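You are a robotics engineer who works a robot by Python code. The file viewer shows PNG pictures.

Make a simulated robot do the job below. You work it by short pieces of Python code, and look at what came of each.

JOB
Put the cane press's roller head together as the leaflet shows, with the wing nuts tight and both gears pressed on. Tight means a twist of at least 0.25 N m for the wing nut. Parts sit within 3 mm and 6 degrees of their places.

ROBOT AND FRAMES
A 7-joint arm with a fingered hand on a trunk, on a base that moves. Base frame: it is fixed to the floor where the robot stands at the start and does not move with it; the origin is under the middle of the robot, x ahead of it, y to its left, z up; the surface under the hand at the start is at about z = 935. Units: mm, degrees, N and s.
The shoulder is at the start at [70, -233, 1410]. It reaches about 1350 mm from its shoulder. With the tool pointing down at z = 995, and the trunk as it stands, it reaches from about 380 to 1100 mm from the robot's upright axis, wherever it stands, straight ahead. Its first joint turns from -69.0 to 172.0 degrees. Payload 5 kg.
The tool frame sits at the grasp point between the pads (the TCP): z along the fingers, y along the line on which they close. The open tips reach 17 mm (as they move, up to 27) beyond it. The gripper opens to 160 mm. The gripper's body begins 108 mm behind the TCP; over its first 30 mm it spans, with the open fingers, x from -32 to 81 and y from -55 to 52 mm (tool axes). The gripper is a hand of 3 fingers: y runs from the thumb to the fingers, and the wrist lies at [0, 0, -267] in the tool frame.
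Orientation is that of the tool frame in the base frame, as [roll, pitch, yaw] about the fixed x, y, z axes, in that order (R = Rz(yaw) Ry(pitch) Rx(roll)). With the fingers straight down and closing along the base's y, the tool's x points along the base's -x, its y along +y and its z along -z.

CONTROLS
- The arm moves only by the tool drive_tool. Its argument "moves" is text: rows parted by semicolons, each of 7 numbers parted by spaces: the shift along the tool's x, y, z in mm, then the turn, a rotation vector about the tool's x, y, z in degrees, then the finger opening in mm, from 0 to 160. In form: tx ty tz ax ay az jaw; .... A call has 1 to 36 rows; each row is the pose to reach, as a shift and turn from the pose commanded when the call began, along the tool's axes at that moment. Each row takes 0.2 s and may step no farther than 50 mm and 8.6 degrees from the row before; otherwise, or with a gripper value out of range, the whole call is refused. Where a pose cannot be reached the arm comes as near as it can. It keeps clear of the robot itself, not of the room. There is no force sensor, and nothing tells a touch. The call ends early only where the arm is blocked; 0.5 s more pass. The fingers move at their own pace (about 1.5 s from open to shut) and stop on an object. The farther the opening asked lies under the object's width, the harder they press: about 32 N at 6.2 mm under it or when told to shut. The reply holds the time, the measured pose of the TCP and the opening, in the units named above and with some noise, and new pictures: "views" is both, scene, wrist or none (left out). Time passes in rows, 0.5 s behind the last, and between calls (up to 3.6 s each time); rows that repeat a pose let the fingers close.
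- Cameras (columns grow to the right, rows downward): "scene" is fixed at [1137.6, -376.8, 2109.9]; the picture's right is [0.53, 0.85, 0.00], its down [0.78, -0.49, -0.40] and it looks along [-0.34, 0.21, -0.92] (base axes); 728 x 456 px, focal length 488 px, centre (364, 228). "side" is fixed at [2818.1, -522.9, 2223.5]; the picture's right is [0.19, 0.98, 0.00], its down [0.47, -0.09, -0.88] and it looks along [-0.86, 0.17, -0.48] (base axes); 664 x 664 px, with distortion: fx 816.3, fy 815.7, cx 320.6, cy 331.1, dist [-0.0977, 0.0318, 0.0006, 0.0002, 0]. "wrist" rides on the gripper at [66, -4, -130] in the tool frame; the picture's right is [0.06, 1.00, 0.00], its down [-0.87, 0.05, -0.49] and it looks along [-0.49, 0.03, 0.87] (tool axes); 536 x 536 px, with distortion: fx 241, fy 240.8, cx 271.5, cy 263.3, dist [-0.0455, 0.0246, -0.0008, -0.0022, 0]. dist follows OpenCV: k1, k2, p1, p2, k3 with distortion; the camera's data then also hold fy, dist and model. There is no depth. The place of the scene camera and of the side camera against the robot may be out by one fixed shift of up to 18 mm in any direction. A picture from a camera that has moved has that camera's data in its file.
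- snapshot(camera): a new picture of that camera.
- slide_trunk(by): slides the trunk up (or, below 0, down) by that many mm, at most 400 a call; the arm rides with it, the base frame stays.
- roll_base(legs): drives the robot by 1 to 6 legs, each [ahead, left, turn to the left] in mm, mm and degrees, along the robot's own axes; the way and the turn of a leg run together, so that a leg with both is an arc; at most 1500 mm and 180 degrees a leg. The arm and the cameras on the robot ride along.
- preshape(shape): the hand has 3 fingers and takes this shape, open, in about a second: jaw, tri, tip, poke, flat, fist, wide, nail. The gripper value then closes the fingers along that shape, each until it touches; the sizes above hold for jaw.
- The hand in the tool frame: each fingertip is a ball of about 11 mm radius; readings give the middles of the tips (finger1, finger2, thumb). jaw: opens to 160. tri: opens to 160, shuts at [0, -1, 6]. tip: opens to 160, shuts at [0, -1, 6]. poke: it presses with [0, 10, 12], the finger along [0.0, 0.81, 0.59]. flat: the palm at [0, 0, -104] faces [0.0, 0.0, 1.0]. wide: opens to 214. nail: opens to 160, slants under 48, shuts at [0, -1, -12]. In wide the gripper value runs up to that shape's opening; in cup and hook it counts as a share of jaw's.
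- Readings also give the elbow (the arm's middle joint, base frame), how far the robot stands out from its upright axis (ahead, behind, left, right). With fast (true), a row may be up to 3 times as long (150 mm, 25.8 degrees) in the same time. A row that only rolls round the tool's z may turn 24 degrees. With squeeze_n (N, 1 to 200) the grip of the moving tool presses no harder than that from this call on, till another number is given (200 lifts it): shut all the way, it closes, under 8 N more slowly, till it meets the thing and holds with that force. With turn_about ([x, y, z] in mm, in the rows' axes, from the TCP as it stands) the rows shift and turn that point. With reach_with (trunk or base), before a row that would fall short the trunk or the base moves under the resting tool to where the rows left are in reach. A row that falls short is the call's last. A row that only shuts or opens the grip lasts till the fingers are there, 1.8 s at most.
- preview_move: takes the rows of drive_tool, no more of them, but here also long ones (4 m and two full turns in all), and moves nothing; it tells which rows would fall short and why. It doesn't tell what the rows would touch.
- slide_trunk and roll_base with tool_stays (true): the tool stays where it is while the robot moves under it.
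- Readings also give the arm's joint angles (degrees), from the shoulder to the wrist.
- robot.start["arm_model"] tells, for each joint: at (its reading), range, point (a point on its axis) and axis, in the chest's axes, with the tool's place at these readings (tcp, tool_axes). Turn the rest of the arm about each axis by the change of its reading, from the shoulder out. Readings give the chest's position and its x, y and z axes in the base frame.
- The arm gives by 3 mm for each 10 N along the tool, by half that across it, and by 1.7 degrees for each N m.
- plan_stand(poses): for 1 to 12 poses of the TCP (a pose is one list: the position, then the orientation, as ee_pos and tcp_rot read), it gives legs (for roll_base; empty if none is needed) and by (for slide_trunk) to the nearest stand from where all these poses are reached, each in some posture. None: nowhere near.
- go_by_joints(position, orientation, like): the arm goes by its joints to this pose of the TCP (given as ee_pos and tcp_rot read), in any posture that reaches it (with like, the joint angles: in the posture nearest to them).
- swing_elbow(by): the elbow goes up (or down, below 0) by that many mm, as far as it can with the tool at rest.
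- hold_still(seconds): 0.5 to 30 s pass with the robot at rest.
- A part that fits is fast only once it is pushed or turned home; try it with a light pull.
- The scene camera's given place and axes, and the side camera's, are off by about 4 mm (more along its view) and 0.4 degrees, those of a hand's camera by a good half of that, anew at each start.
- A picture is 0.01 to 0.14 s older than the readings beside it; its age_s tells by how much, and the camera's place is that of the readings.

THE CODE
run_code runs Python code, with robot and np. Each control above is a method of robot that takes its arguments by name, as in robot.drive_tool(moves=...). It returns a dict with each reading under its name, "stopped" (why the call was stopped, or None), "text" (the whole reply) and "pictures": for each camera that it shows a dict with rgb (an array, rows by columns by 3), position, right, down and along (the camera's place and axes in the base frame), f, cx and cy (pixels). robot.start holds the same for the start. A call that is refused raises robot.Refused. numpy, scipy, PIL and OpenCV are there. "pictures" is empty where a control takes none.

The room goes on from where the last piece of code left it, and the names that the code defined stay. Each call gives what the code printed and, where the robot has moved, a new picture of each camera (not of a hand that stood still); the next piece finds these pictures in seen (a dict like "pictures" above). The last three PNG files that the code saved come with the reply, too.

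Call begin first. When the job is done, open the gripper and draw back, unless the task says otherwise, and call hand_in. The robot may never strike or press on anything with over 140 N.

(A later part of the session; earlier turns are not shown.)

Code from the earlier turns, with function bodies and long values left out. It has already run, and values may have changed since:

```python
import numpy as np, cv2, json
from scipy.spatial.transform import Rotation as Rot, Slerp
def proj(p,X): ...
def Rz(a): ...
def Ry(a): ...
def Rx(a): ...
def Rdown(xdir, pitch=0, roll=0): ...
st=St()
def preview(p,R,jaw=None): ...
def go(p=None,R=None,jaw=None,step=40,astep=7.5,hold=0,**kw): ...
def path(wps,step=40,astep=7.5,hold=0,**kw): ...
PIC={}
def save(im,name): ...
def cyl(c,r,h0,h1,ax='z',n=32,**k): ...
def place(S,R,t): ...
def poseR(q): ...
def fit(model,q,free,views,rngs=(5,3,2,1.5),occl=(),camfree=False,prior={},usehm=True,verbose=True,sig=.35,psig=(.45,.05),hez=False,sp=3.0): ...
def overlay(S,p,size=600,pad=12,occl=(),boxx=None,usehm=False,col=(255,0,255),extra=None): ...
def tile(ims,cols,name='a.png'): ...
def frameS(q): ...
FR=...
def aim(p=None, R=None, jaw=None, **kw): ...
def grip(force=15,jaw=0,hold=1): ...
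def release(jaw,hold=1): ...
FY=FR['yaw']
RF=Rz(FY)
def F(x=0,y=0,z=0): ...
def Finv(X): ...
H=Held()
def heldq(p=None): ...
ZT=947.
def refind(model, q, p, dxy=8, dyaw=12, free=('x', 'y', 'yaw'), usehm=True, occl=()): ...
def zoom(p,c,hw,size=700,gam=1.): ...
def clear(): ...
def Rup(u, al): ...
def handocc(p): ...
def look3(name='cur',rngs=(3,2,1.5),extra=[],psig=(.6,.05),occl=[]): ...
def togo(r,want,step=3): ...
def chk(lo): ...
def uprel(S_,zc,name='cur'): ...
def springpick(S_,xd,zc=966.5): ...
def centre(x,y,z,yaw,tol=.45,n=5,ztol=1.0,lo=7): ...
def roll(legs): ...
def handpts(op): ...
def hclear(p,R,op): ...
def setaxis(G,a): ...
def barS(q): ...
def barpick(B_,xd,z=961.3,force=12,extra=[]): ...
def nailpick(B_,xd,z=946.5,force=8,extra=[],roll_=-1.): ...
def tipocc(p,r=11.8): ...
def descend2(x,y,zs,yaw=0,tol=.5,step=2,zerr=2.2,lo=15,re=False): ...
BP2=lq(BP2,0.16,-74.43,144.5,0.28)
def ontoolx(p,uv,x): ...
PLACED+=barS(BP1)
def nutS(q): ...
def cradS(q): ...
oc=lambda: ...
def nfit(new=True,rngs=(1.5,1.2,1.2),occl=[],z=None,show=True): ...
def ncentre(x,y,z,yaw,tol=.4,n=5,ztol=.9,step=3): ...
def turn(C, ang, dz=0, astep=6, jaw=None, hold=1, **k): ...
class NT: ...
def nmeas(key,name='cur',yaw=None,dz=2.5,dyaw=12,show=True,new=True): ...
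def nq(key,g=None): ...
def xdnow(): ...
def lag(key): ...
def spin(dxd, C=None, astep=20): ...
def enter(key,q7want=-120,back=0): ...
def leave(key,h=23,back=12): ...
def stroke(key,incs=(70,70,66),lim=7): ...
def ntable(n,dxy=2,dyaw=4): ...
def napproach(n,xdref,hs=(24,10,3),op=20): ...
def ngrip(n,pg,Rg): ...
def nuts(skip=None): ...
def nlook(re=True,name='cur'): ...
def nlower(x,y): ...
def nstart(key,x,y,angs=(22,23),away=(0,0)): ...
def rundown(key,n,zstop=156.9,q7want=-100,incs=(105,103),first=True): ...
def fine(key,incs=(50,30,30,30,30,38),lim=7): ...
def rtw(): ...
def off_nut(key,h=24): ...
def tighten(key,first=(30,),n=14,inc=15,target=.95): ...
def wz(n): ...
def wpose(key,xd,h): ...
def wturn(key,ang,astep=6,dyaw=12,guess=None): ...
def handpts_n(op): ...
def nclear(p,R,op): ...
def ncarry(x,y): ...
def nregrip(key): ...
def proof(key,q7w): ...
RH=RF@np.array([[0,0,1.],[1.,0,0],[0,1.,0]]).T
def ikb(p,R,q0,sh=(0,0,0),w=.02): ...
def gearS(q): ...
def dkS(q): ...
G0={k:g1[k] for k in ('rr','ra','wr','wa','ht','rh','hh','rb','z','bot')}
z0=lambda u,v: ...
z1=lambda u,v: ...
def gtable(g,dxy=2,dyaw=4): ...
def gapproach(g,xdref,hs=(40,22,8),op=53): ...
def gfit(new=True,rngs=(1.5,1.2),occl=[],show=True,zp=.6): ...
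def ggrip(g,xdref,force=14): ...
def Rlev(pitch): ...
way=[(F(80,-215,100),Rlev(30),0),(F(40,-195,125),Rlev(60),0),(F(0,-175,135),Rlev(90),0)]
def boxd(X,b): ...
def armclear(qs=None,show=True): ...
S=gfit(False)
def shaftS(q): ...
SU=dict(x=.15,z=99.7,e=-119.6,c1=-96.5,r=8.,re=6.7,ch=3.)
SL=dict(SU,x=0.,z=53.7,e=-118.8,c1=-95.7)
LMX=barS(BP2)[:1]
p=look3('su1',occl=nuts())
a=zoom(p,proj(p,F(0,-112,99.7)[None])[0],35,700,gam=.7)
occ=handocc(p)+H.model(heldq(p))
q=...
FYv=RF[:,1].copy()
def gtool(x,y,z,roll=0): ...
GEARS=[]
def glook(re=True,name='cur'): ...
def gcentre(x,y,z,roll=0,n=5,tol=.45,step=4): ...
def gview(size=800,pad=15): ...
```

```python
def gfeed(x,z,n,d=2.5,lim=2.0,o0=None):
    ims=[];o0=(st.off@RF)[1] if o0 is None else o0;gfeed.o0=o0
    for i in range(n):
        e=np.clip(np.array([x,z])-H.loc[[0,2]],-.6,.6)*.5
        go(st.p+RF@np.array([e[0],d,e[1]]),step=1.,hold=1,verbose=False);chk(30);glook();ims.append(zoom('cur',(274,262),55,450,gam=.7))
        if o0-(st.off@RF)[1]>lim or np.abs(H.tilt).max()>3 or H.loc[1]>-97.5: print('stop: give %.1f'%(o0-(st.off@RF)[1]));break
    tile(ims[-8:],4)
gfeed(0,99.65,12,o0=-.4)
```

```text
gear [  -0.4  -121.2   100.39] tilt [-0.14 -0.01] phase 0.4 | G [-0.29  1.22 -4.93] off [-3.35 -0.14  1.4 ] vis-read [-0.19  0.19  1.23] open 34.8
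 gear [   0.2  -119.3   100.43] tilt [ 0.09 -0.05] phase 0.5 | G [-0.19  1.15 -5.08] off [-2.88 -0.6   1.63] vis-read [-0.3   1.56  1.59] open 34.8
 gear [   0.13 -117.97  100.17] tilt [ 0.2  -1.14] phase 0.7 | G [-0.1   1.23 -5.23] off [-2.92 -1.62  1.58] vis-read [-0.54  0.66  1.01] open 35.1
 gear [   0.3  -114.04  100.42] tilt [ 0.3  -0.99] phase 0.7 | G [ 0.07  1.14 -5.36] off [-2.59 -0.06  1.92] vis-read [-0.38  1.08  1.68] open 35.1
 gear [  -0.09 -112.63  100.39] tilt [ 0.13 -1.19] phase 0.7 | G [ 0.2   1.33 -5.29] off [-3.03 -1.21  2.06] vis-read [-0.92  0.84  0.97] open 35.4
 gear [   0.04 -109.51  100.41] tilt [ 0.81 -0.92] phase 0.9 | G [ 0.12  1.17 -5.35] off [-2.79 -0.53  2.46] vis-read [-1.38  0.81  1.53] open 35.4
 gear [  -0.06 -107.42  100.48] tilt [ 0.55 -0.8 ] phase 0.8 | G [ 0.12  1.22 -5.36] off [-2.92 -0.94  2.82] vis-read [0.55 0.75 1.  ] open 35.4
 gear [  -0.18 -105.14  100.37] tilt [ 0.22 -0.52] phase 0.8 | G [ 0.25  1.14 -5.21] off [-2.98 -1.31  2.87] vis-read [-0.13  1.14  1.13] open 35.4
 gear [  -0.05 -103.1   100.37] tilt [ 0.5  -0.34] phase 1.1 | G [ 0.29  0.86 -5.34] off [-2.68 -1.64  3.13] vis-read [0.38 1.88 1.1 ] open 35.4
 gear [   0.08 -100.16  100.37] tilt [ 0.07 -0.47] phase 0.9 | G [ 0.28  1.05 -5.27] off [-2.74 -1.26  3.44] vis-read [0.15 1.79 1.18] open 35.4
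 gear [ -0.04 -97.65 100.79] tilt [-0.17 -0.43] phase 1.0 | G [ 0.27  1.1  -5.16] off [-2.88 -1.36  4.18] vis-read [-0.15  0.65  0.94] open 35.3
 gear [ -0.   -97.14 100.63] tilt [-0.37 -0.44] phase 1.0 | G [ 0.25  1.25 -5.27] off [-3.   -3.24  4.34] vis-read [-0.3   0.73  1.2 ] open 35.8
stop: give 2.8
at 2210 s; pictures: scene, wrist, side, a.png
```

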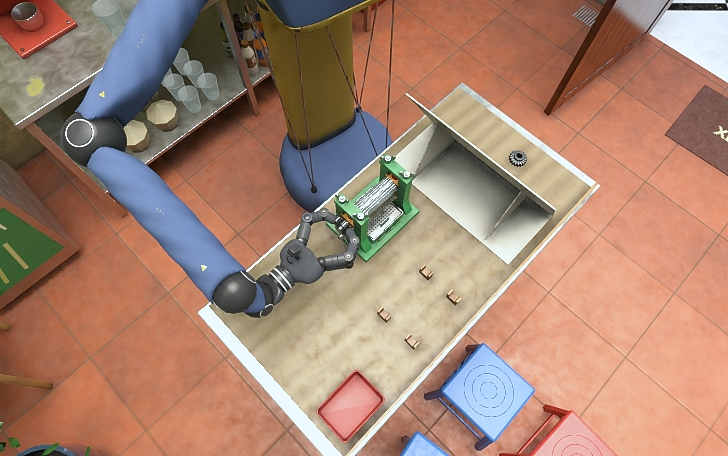

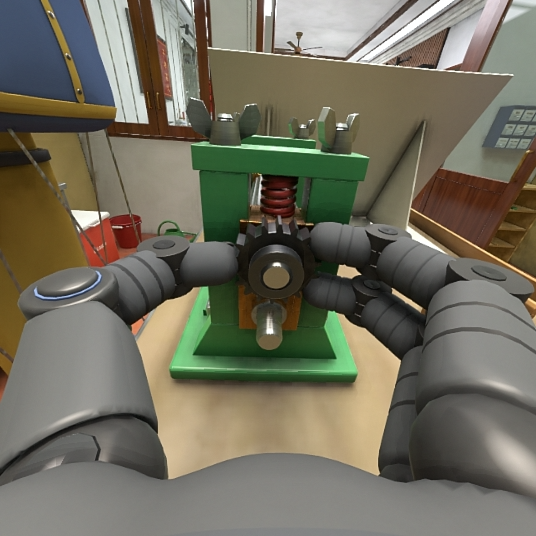

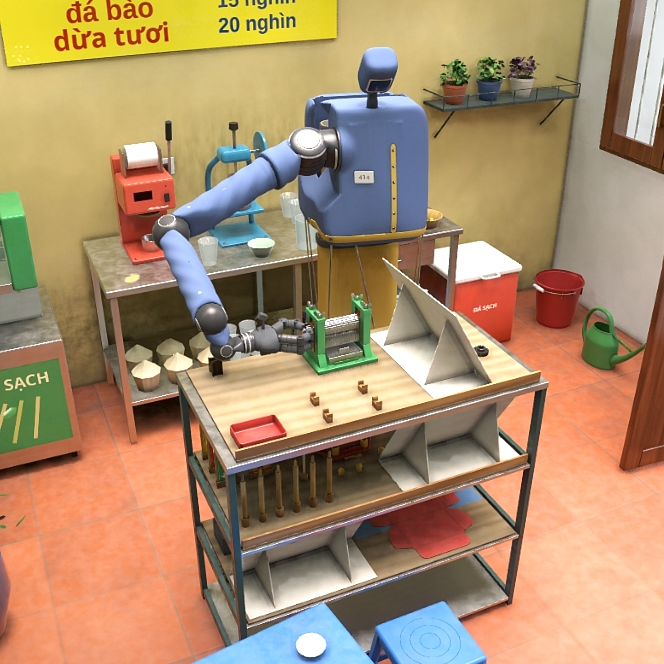

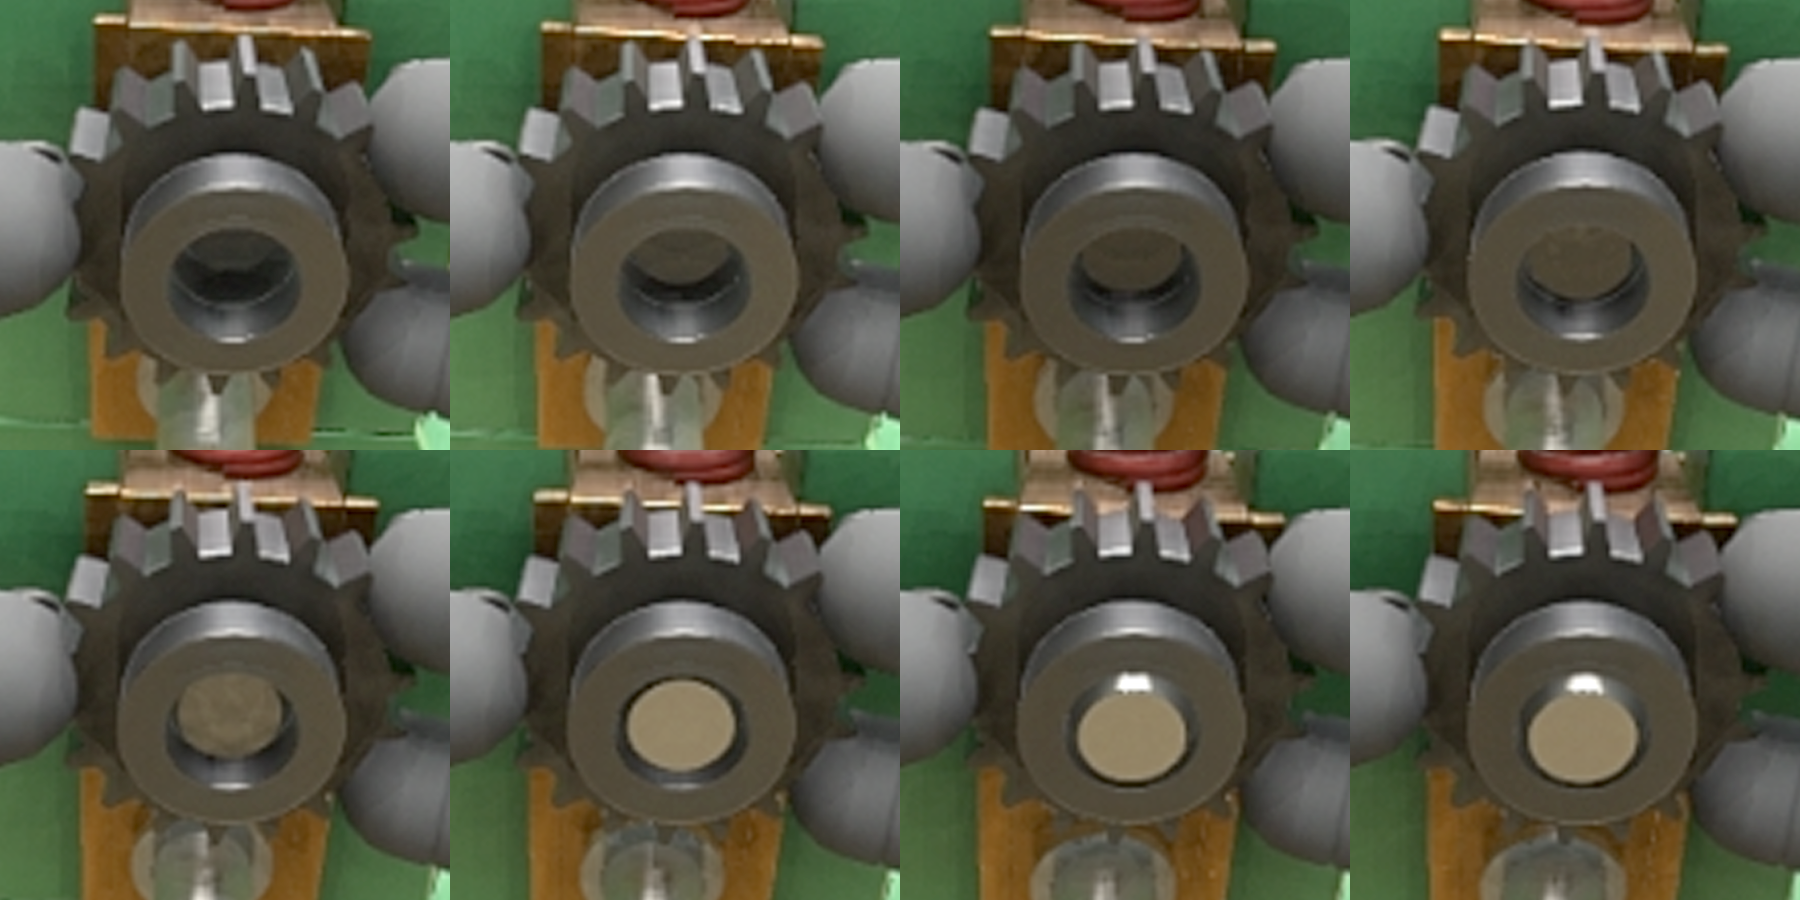

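```python
go(st.p+[0,0,-0]+RF@np.array([0,0,2.8]),step=1,hold=1,verbose=False);glook()
grip(30);glook();ims=[zoom('cur',(274,262),55,450,gam=.7)]
for i in range(4):
    go(st.p+FYv*2,step=.7,hold=1,verbose=False);chk(28);glook();ims.append(zoom('cur',(274,262),55,450,gam=.7));print('    tips',st.last['fingertips'])
    if (st.off@RF)[1]<-8.5 or np.abs(H.tilt).max()>3: break
tile(ims,3)
```

```text
gear [ -0.06 -96.51 100.68] tilt [-0.26 -0.53] phase 0.8 | G [-0.09  1.29 -5.2 ] off [-3.11 -2.68  1.93] vis-read [-0.35  1.56  1.34] open 35.8
grip: open 35.8 tips [ 14.8  28.  -12.6 -15.2  27.6 -12.4   0.1 -28.8 -14.4] pos err [-1.21 -4.09  1.75]
 gear [  0.01 -96.37 100.76] tilt [-0.12 -0.39] phase 0.8 | G [-0.16  1.38 -5.36] off [-3.12 -2.37  2.07] vis-read [-0.92  0.9   0.71] open 35.8
 gear [  0.25 -95.85 100.6 ] tilt [ 0.07 -0.19] phase 0.9 | G [-0.24  1.34 -5.38] off [-2.83 -3.83  2.  ] vis-read [-1.01  1.25  1.43] open 35.7
    tips [[14.8, 28.0, -12.6], [-15.2, 27.6, -12.4], [0.1, -28.8, -14.4]]
 gear [  0.2  -95.76 100.27] tilt [ 0.06 -0.4 ] phase 0.9 | G [-0.27  1.35 -5.51] off [-2.88 -5.61  1.7 ] vis-read [-0.63  2.07  1.55] open 35.8
    tips [[14.8, 28.0, -12.6], [-15.2, 27.6, -12.4], [0.1, -28.8, -14.4]]
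 gear [  0.04 -96.   100.39] tilt [ 0.07 -0.34] phase 0.9 | G [-0.14  1.39 -5.89] off [-3.05 -7.47  1.69] vis-read [-0.77  2.06  1.52] open 35.6
    tips [[15.3, 27.7, -12.8], [-15.2, 27.6, -12.4], [0.1, -28.8, -14.4]]
 gear [  0.04 -95.93 100.54] tilt [-0.17 -0.49] phase 0.8 | G [-0.12  1.29 -6.14] off [-2.94 -9.16  1.82] vis-read [-0.31  0.66  1.36] open 36.8
    tips [[15.3, 27.7, -12.8], [-15.2, 27.6, -12.4], [0.2, -29.9, -15.4]]
at 2215 s; pictures: scene, wrist, side, a.png
```

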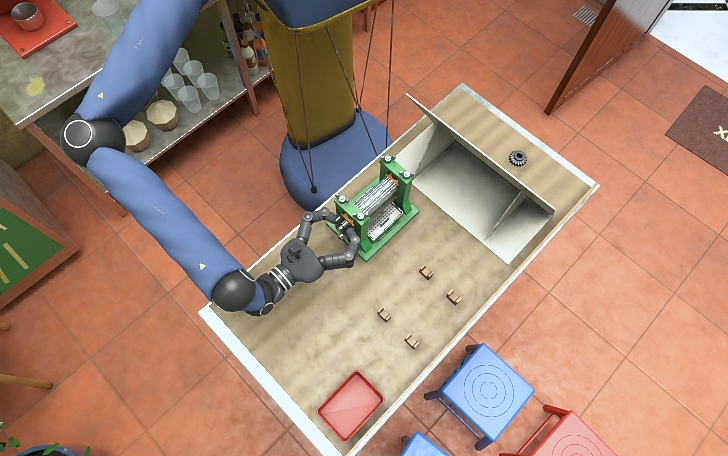

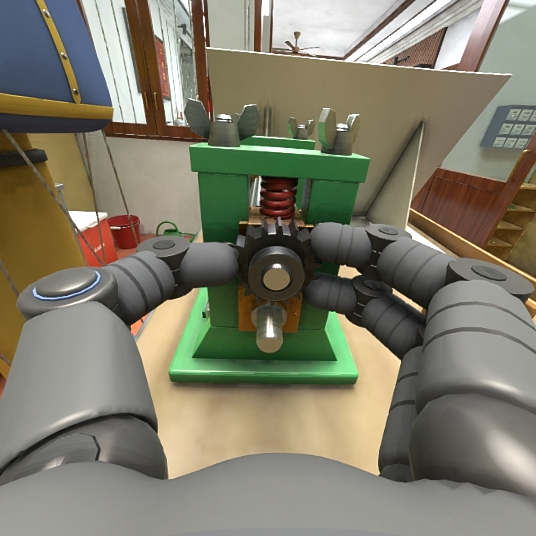

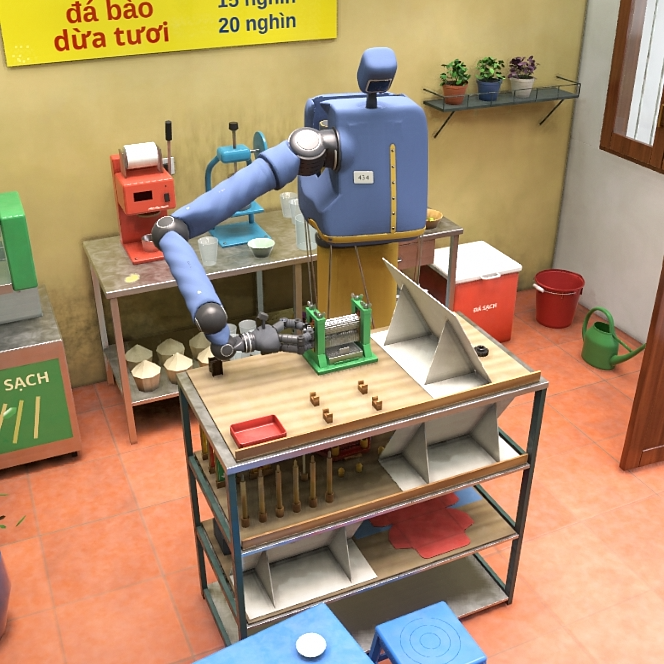

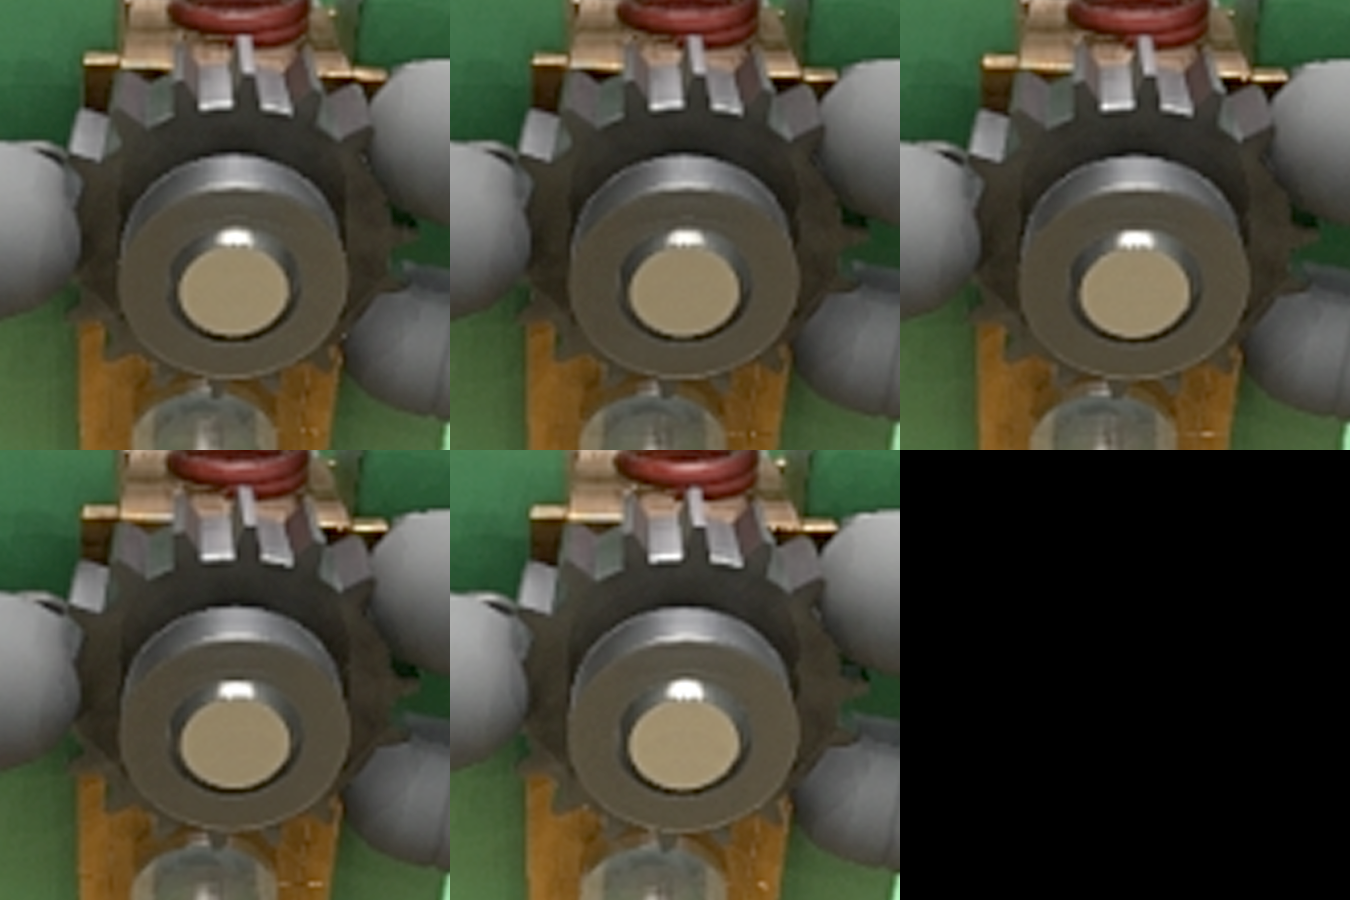

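```python
ims=[]
for d in (5,3.6,1.5,1.5):
    go(st.p-FYv*d,step=1,hold=1,verbose=False);glook();ims.append(zoom('cur',(274,262),55,450,gam=.7))
    if H.loc[1]<-98.5: break
tile(ims,4)
```

```text
gear [  0.01 -96.17 100.72] tilt [-0.01 -0.36] phase 0.9 | G [ 0.    1.11 -6.13] off [-2.8  -4.41  1.87] vis-read [-0.38  0.57  1.22] open 36.1
 gear [  0.12 -96.24 100.65] tilt [-0.11 -0.15] phase 0.9 | G [-0.02  1.18 -5.95] off [-2.79 -1.06  1.84] vis-read [-0.42  0.54  1.2 ] open 35.8
 gear [  0.26 -96.41 100.64] tilt [ 0.1  -0.41] phase 0.9 | G [ 0.07  1.05 -5.79] off [-2.54  0.11  1.75] vis-read [-0.66  0.3   1.34] open 35.1
 gear [  0.23 -96.45 100.79] tilt [-0.18 -0.47] phase 0.9 | G [ 0.13  1.18 -5.62] off [-2.69  1.4   1.82] vis-read [-0.68  0.37  1.41] open 35.0
at 2219 s; pictures: scene, wrist, side, a.png
```

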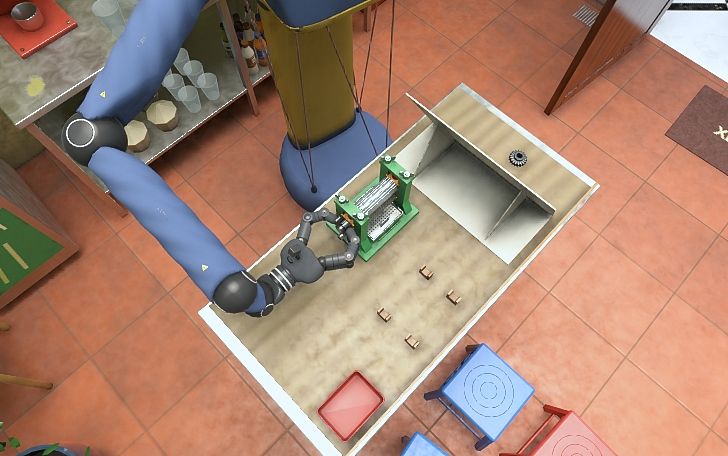

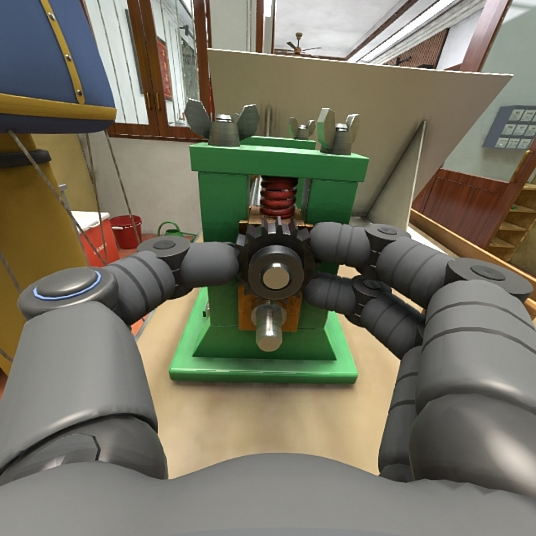

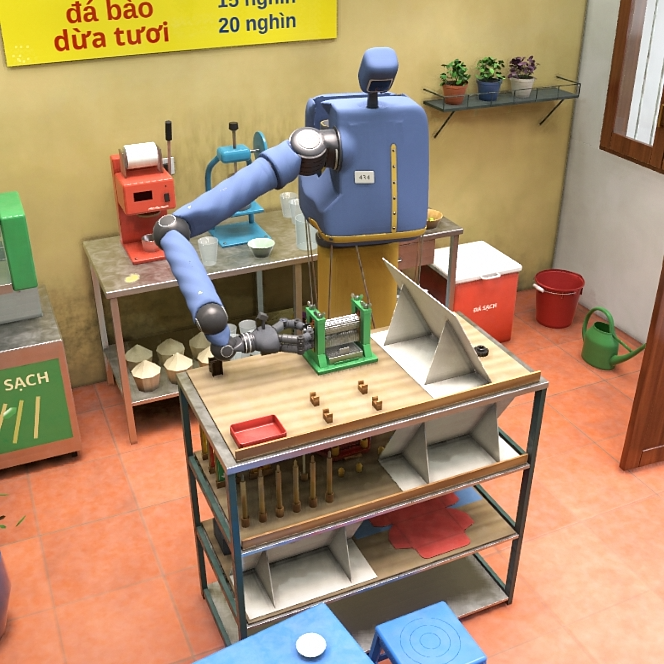

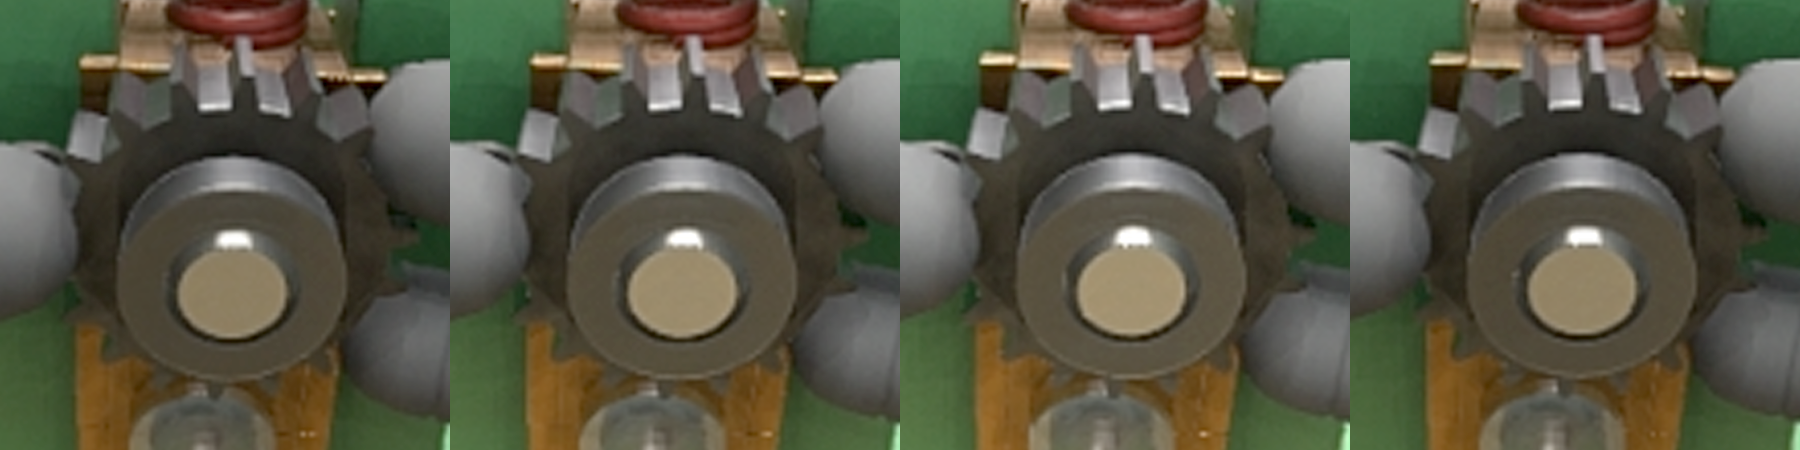

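```python
go(st.p-FYv*1.3+[0,0,.8],step=1,hold=1,verbose=False);glook();ims=[zoom('cur',(274,262),55,450,gam=.7)]
go(st.p+FYv*9,step=1,hold=2,verbose=False);glook();ims.append(zoom('cur',(274,262),55,450,gam=.7))
go(st.p-FYv*5.5,step=1.5,hold=1,verbose=False);p=glook();pt,Rt=p['tool'];RG1=Rt@H.G[1]
release(48,hold=2);H.model=None
go(st.p-FYv*30,step=6,hold=1,verbose=False)
def gplace(g): return place(gearS(dict(G0,x=0,y=0,z=0,yaw=0)),RF@Rx(90+g.get('tx',0))@Ry(g.get('tz',0))@Rz(90-g['ph']),F(g['x'],g['y'],g['z']))
def gmeas(g,name='cur',free=('x','y','z','ph'),new=True,others=[]):
    p=look3(name,extra=LMX,occl=nuts()+gplace(g)+others) if new else PIC[name]
    q=fit(gplace,g,list(free),[p],rngs=(2,1.5,1.2),usehm=False,sp=1.,occl=handocc(p)+others,prior=dict(x=1,y=1.5,z=1,ph=3,tx=2,tz=2));return q
GU=gmeas(dict(x=0,y=-96.3,z=100.2,ph=.9),'gu1');GEARS=gplace(GU)
ims.append(overlay(GEARS,'gu1',450,pad=12));tile(ims,3)
```

```text
gear [  0.21 -96.48 100.79] tilt [ 0.02 -0.46] phase 1.2 | G [ 0.11  1.21 -5.22] off [-2.76  2.27  1.05] vis-read [-0.17  0.87  1.64] open 34.4
 gear [  0.24 -95.84 100.51] tilt [-0.07 -0.16] phase 1.1 | G [-0.25  1.27 -5.43] off [-2.75 -5.87  1.11] vis-read [-0.95  0.5   1.44] open 35.4
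 gear [  0.57 -96.13 100.76] tilt [ 0.08 -0.24] phase 0.9 | G [-0.1   1.21 -5.44] off [-2.39 -0.66  1.22] vis-read [-0.81  0.37  1.1 ] open 34.9
release: open 48.4
n 358 med 0.25 x=0.47(0.08) y=-96.16(0.54) z=100.72(0.23) ph=0.90(0.15)
at 2226 s; pictures: scene, wrist, side, a.png
```

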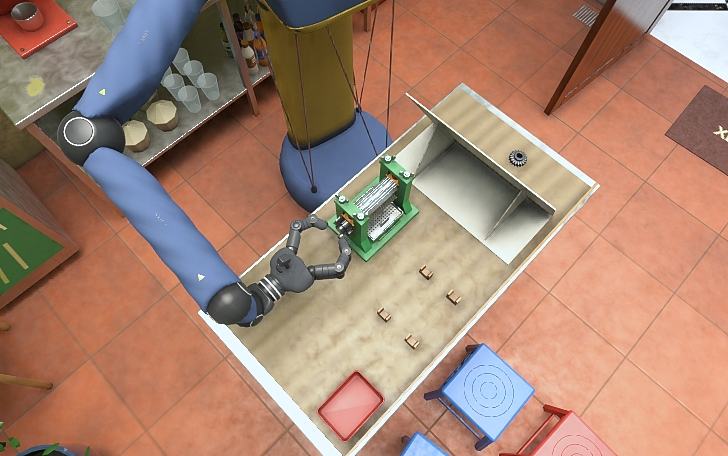

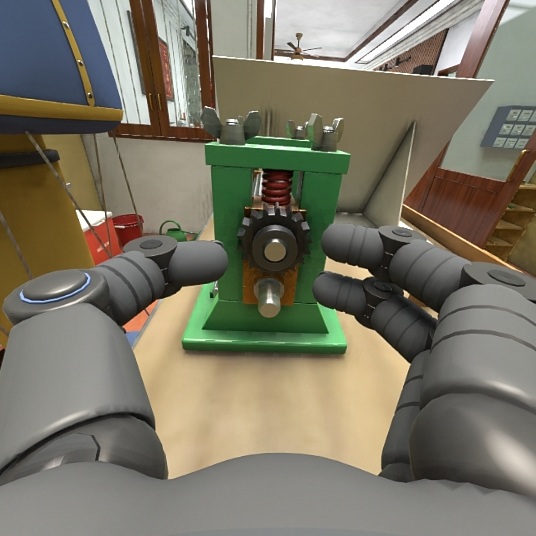

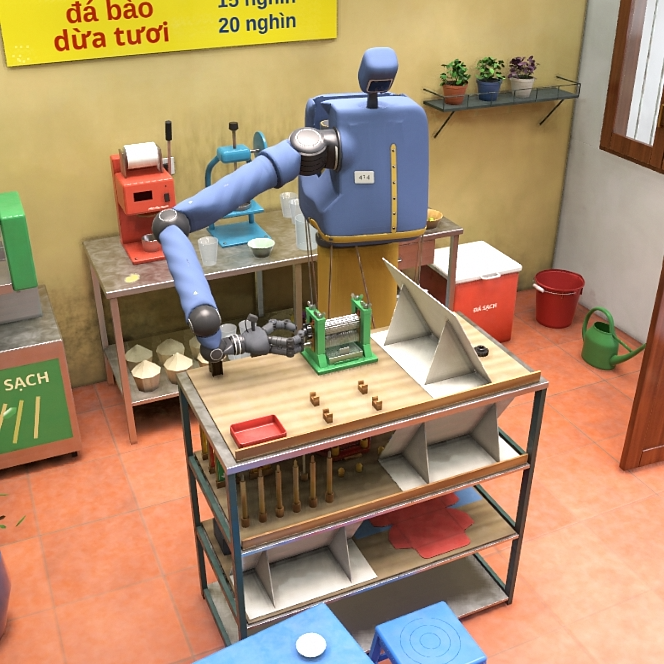

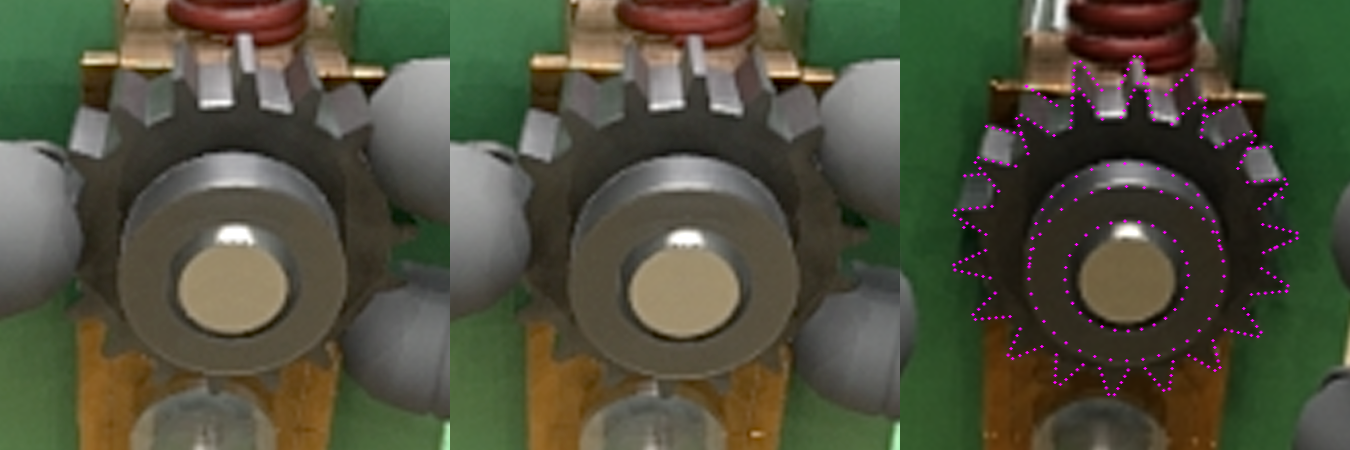

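```python
p=PIC['gu1'];occ=handocc(p)+GEARS
SL=fit(shaftS,dict(SL,e=-119.2,re=6.4,ch=2.5),['x','z'],['gu1'],rngs=(2,1.5,1.2),usehm=False,sp=1.,occl=occ,prior=dict(x=1,z=1))
a=overlay(shaftS(SL),p,600,pad=12,occl=occ)
path([(F(0,-175,115),RH,48),(F(20,-200,150),Rlev(70),48),(F(60,-210,200),Rlev(35),48),(F(100,-180,300),Rlev(0),48)],step=25,astep=6,verbose=False);armclear()
print(st.last['joint angles'])
g2=dict(G0,x=775.,y=372.,yaw=0.);g2=refind(gearS,g2,PIC['g2a'],dxy=6,dyaw=10,usehm=False)
for xd in (FY+90,FY-90): print(xd,nclear(np.array([g2['x'],g2['y'],944.]),Rdown(xd),53));preview([g2['x'],g2['y'],1300],Rdown(xd))
tile([a,overlay(gearS(g2),'g2a',600,pad=12)],2)
```

```text
n 100 med 0.22 x=-0.37(0.08) z=54.51(0.15) 
clearance (dark block, table) {'fore': (611, 623), 'link': (544, 547), 'neck': (494, 492)} P4 [  68. -144.  657.] elbow [-324. -302.  709.] q [ 129.   46. -128.   96.  -79.   25.  122.]
[129.2, 45.5, -127.7, 96.0, -79.1, 24.8, 121.7]
n 301 med 0.36 x=776.85(0.04) y=365.85(0.04) yaw=0.07(0.10) 
102.64225811574713 (42.1, [-15.0, 71.0, -18.0])
every row is in reach
fingertips at the last pose, as now bent (base frame): [[806.0, 386.0, 1311.0], [812.0, 357.0, 1311.0], [741.0, 356.0, 1312.0]]
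-77.35774188425287 (43.8, [15.0, 71.0, -18.0])
would fall short: row 1 (row 1: joint 5, 7 at its end (1 is at the shoulder); short by 468.0 mm and 141.0 degrees; another posture of the arm reaches the last pose; with reach_with the robot looks for a place from which the rows are in reach)
fingertips at the last pose, as now bent (base frame): [[746.0, 342.0, 1311.0], [739.0, 371.0, 1311.0], [811.0, 372.0, 1312.0]]
at 2231 s; pictures: scene, wrist, side, a.png
```

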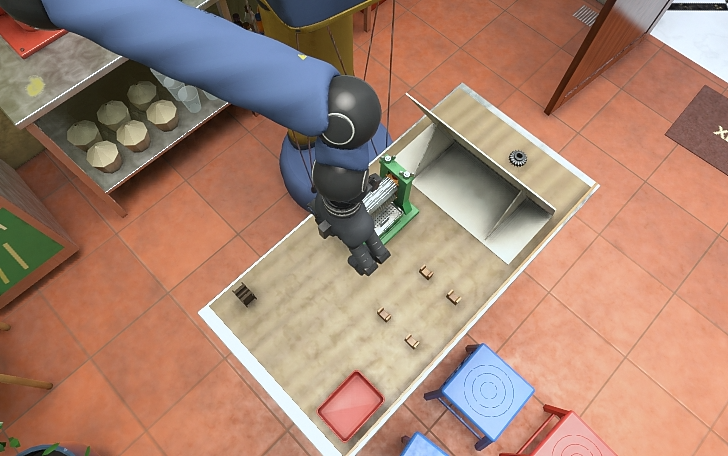

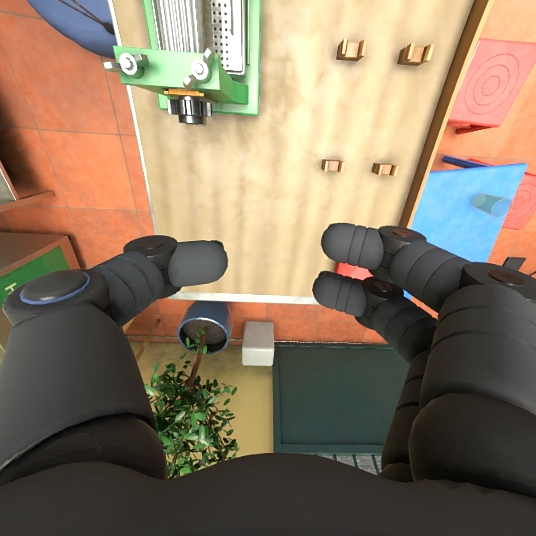

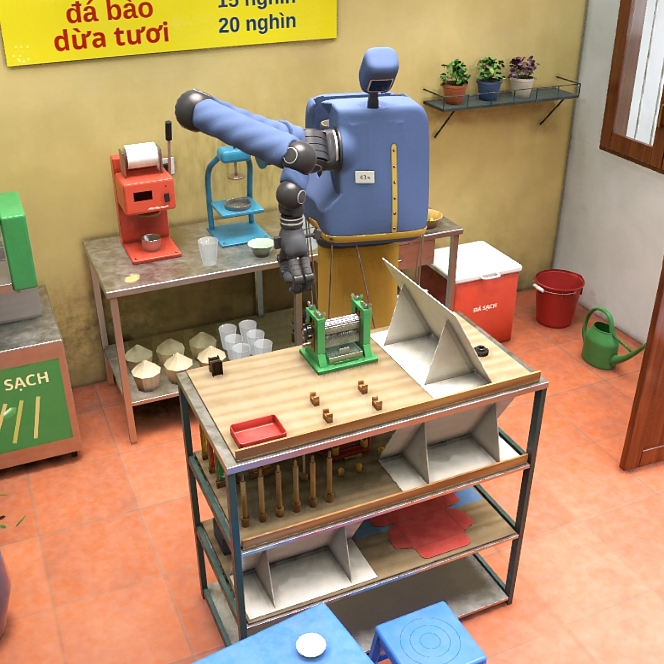

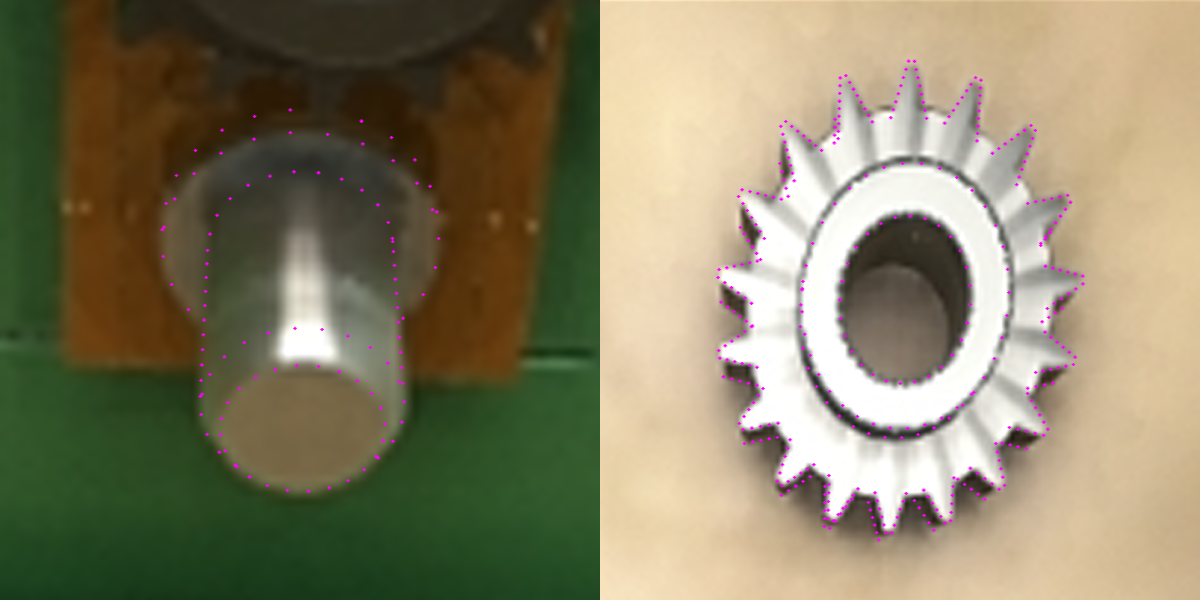

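```python
def gapproach(g,xdref,hs=(40,22,8),op=53,ph=8.5):
    for h in hs:
        xd=xdref+(g['yaw']+ph-xdref+10)%20-10;Rg=Rdown(xd,0,-1.2);pg=np.array([g['x'],g['y'],ZT-3.])-Rg[:,1]*1.0
        for i in range(3):
            aim(pg+[0,0,h],Rg,jaw=op,step=15 if h>25 else 5,hold=1,verbose=False);p=gtable(g);pg=np.array([g['x'],g['y'],ZT-3.])-Rg[:,1]*1.0
            e=(p['tool'][0]-pg-[0,0,h])@Rg;print('  h',h,'err(tool)',e)
            if np.abs(e[:2]).max()<(1.5 if h>25 else .9): break
    return pg,Rg
go([800,-120,1305],step=30,verbose=False);turn(st.p.copy(),-186,astep=8);print(xdnow(),st.last['joint angles'])
Rg=Rdown(-71.4);print([nclear(np.array([777,y,z]),Rg,53) for y,z in((150,1305),(366,1305),(366,1150),(366,1050),(366,944))])
path([(np.array([790,150,1305.]),Rg,53),(np.array([777,368,1300.]),Rg,53),(np.array([777,368,1120.]),Rg,53)],step=35,verbose=False);clear()
go([777,368,1040],step=25,verbose=False,hold=1);gtable(g2,4,6)
pg,Rg=gapproach(g2,-71.4,hs=(24,));clear()
tile([overlay(gearS(g2),'cur',700,pad=35,occl=oc())],1)
```

```text
-71.35774188425287 [139.4, 37.7, -134.7, 106.6, -69.4, 32.3, -48.8]
[(91.3, [15.0, 38.0, -12.0]), (213.0, [15.0, 71.0, -18.0]), (136.9, [15.0, 71.0, -18.0]), (87.8, [15.0, 71.0, -18.0]), (36.9, [15.0, 71.0, -18.0])]
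axis-to-leaflet (upper,fore,w1,w2) [406, 339, 284, 254] q [116.3, -1.2, -118.8, 94.0, -58.9, 23.9, -13.3] elbow [640.3, -11.1, 1658.4]
n 230 med 0.30 x=777.07(0.07) y=364.98(0.06) yaw=-0.14(0.17) 
n 277 med 0.31 x=776.86(0.04) y=365.21(0.04) yaw=0.16(0.11) 
  h 24 err(tool) [0.36 0.8  0.17]
axis-to-leaflet (upper,fore,w1,w2) [330, 224, 206, 178] q [105.3, -3.9, -124.3, 89.8, -54.9, 16.3, -14.6] elbow [673.2, 14.0, 1553.6]
at 2248 s; pictures: scene, wrist, side, a.png
```

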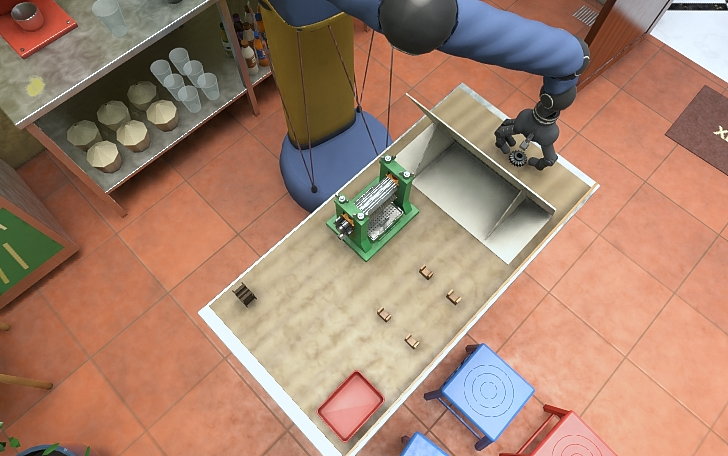

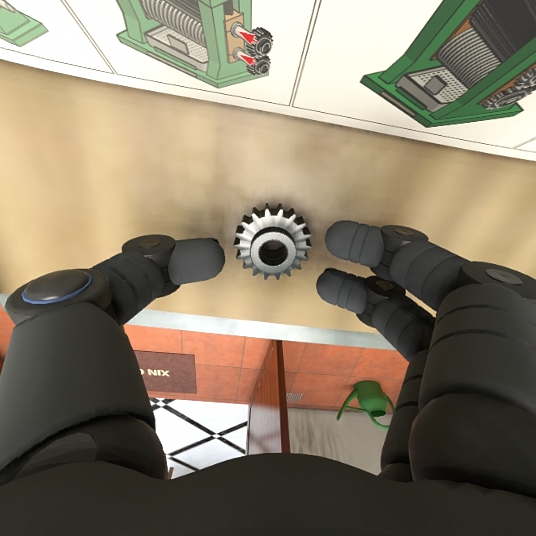

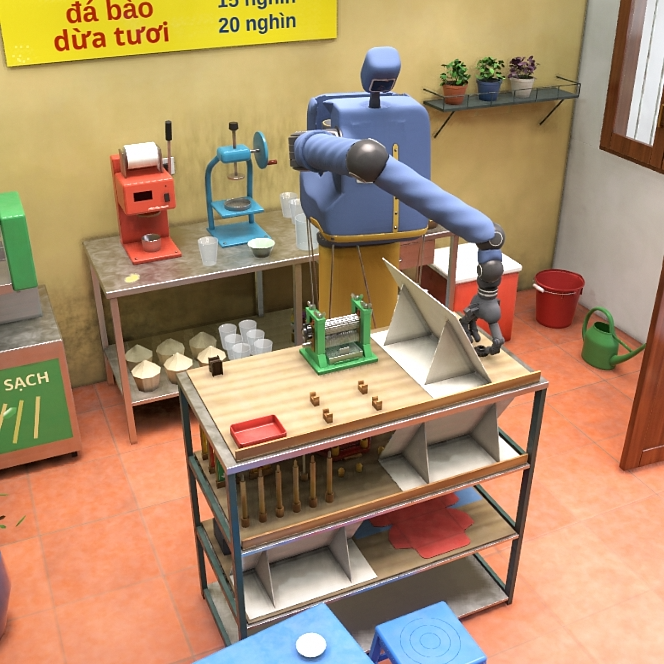

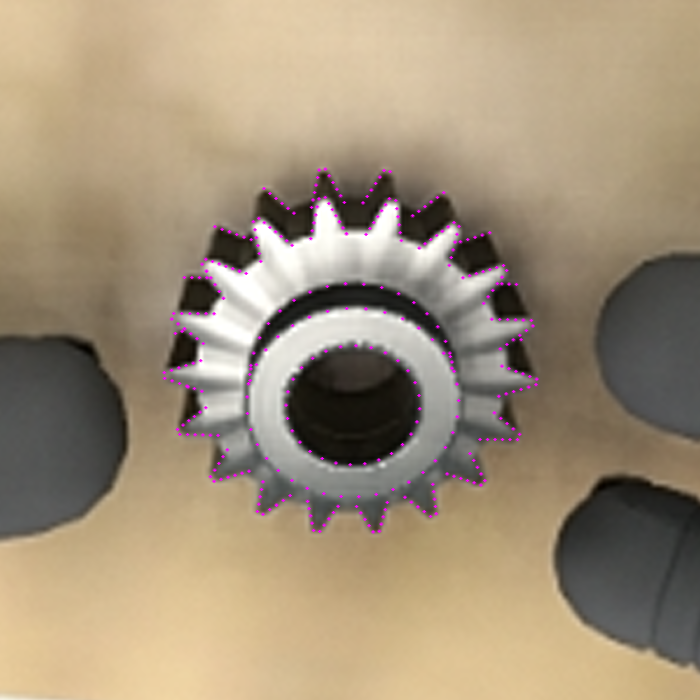

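```python
save(np.hstack([zoom('cur',(240,55),55,700),zoom('cur',(480,75),55,700)]),'b.png')
def ggrip(g,xdref,force=14):
    pg,Rg=gapproach(g,xdref,hs=(12,6))
    aim(pg+[0,0,4],Rg,jaw=47,step=2,hold=2,verbose=False)
    aim(pg+[0,0,-2.5],Rg,step=1.5,hold=1,verbose=False);p=gtable(g);pt,Rt=p['tool'];print('pressed: tcp',pt,'cmd',st.p[2],'tips above table',(p['tips']@Rt.T+pt)[:,2]-ZT)
    grip(force);p=gtable(g);pt,Rt=p['tool'];a=overlay(gearS(g),'cur',600,pad=25,occl=oc())
    H.model=gearS;H.dims=dict(G0);H.G=(Rt.T@(np.array([g['x'],g['y'],ZT])-pt),Rt.T@poseR(g));print('G at table',H.G[0])
    go(st.p+[0,0,8],step=2,verbose=False,hold=1);chk(32);gfit(rngs=(2,1.5,1.2),zp=1.5);gfit(False,zp=1.5)
    p0=st.p.copy();path([(p0+[0,0,10],st.R,0),(p0,st.R,0),(p0+[0,0,10],st.R,0),(p0,st.R,0)],step=12,verbose=False,hold=1);chk(32);S=gfit(zp=1.5)
    tile([a,overlay(S,'cur',600,pad=25,occl=oc())],2)
ggrip(g2,-71.4)
```

```text
n 285 med 0.32 x=777.36(0.04) y=365.16(0.04) yaw=0.11(0.10) 
  h 12 err(tool) [ 0.85 -1.1  -1.16]
n 291 med 0.32 x=777.26(0.04) y=365.37(0.04) yaw=0.02(0.09) 
  h 12 err(tool) [-0.53  0.09  0.04]
n 290 med 0.30 x=777.00(0.04) y=365.51(0.04) yaw=-0.00(0.09) 
  h 6 err(tool) [-0.38  0.51 -0.15]
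n 291 med 0.34 x=776.51(0.04) y=366.12(0.04) yaw=-0.39(0.09) 
pressed: tcp [779.17 366.28 943.12] cmd 941.5796847095423 tips above table [ 8.03  8.88 10.1 ]
grip: open 38.3 tips [ 15.4  29.  -12.2 -15.3  30.2 -11.1   0.9 -31.6 -14.6] pos err [ 0.56 -1.42  1.82]
n 271 med 0.33 x=776.63(0.04) y=366.23(0.04) yaw=-0.68(0.10) 
G at table [-0.05  1.42 -4.09]
 G [ 0.22  1.57 -5.1 ] yaw -109.2 rx 0.7 ry -0.2 open 36.2 tipz [-12.1 -11.7 -14.4]
 G [ 0.26  1.56 -5.17] yaw -109.2 rx 0.7 ry -0.2 open 36.2 tipz [-12.1 -11.7 -14.4]
 G [ 0.25  1.56 -5.09] yaw -109.2 rx 0.7 ry -0.3 open 35.9 tipz [-12.1 -11.7 -14.4]
at 2256 s; pictures: scene, wrist, side, b.png, a.png
```

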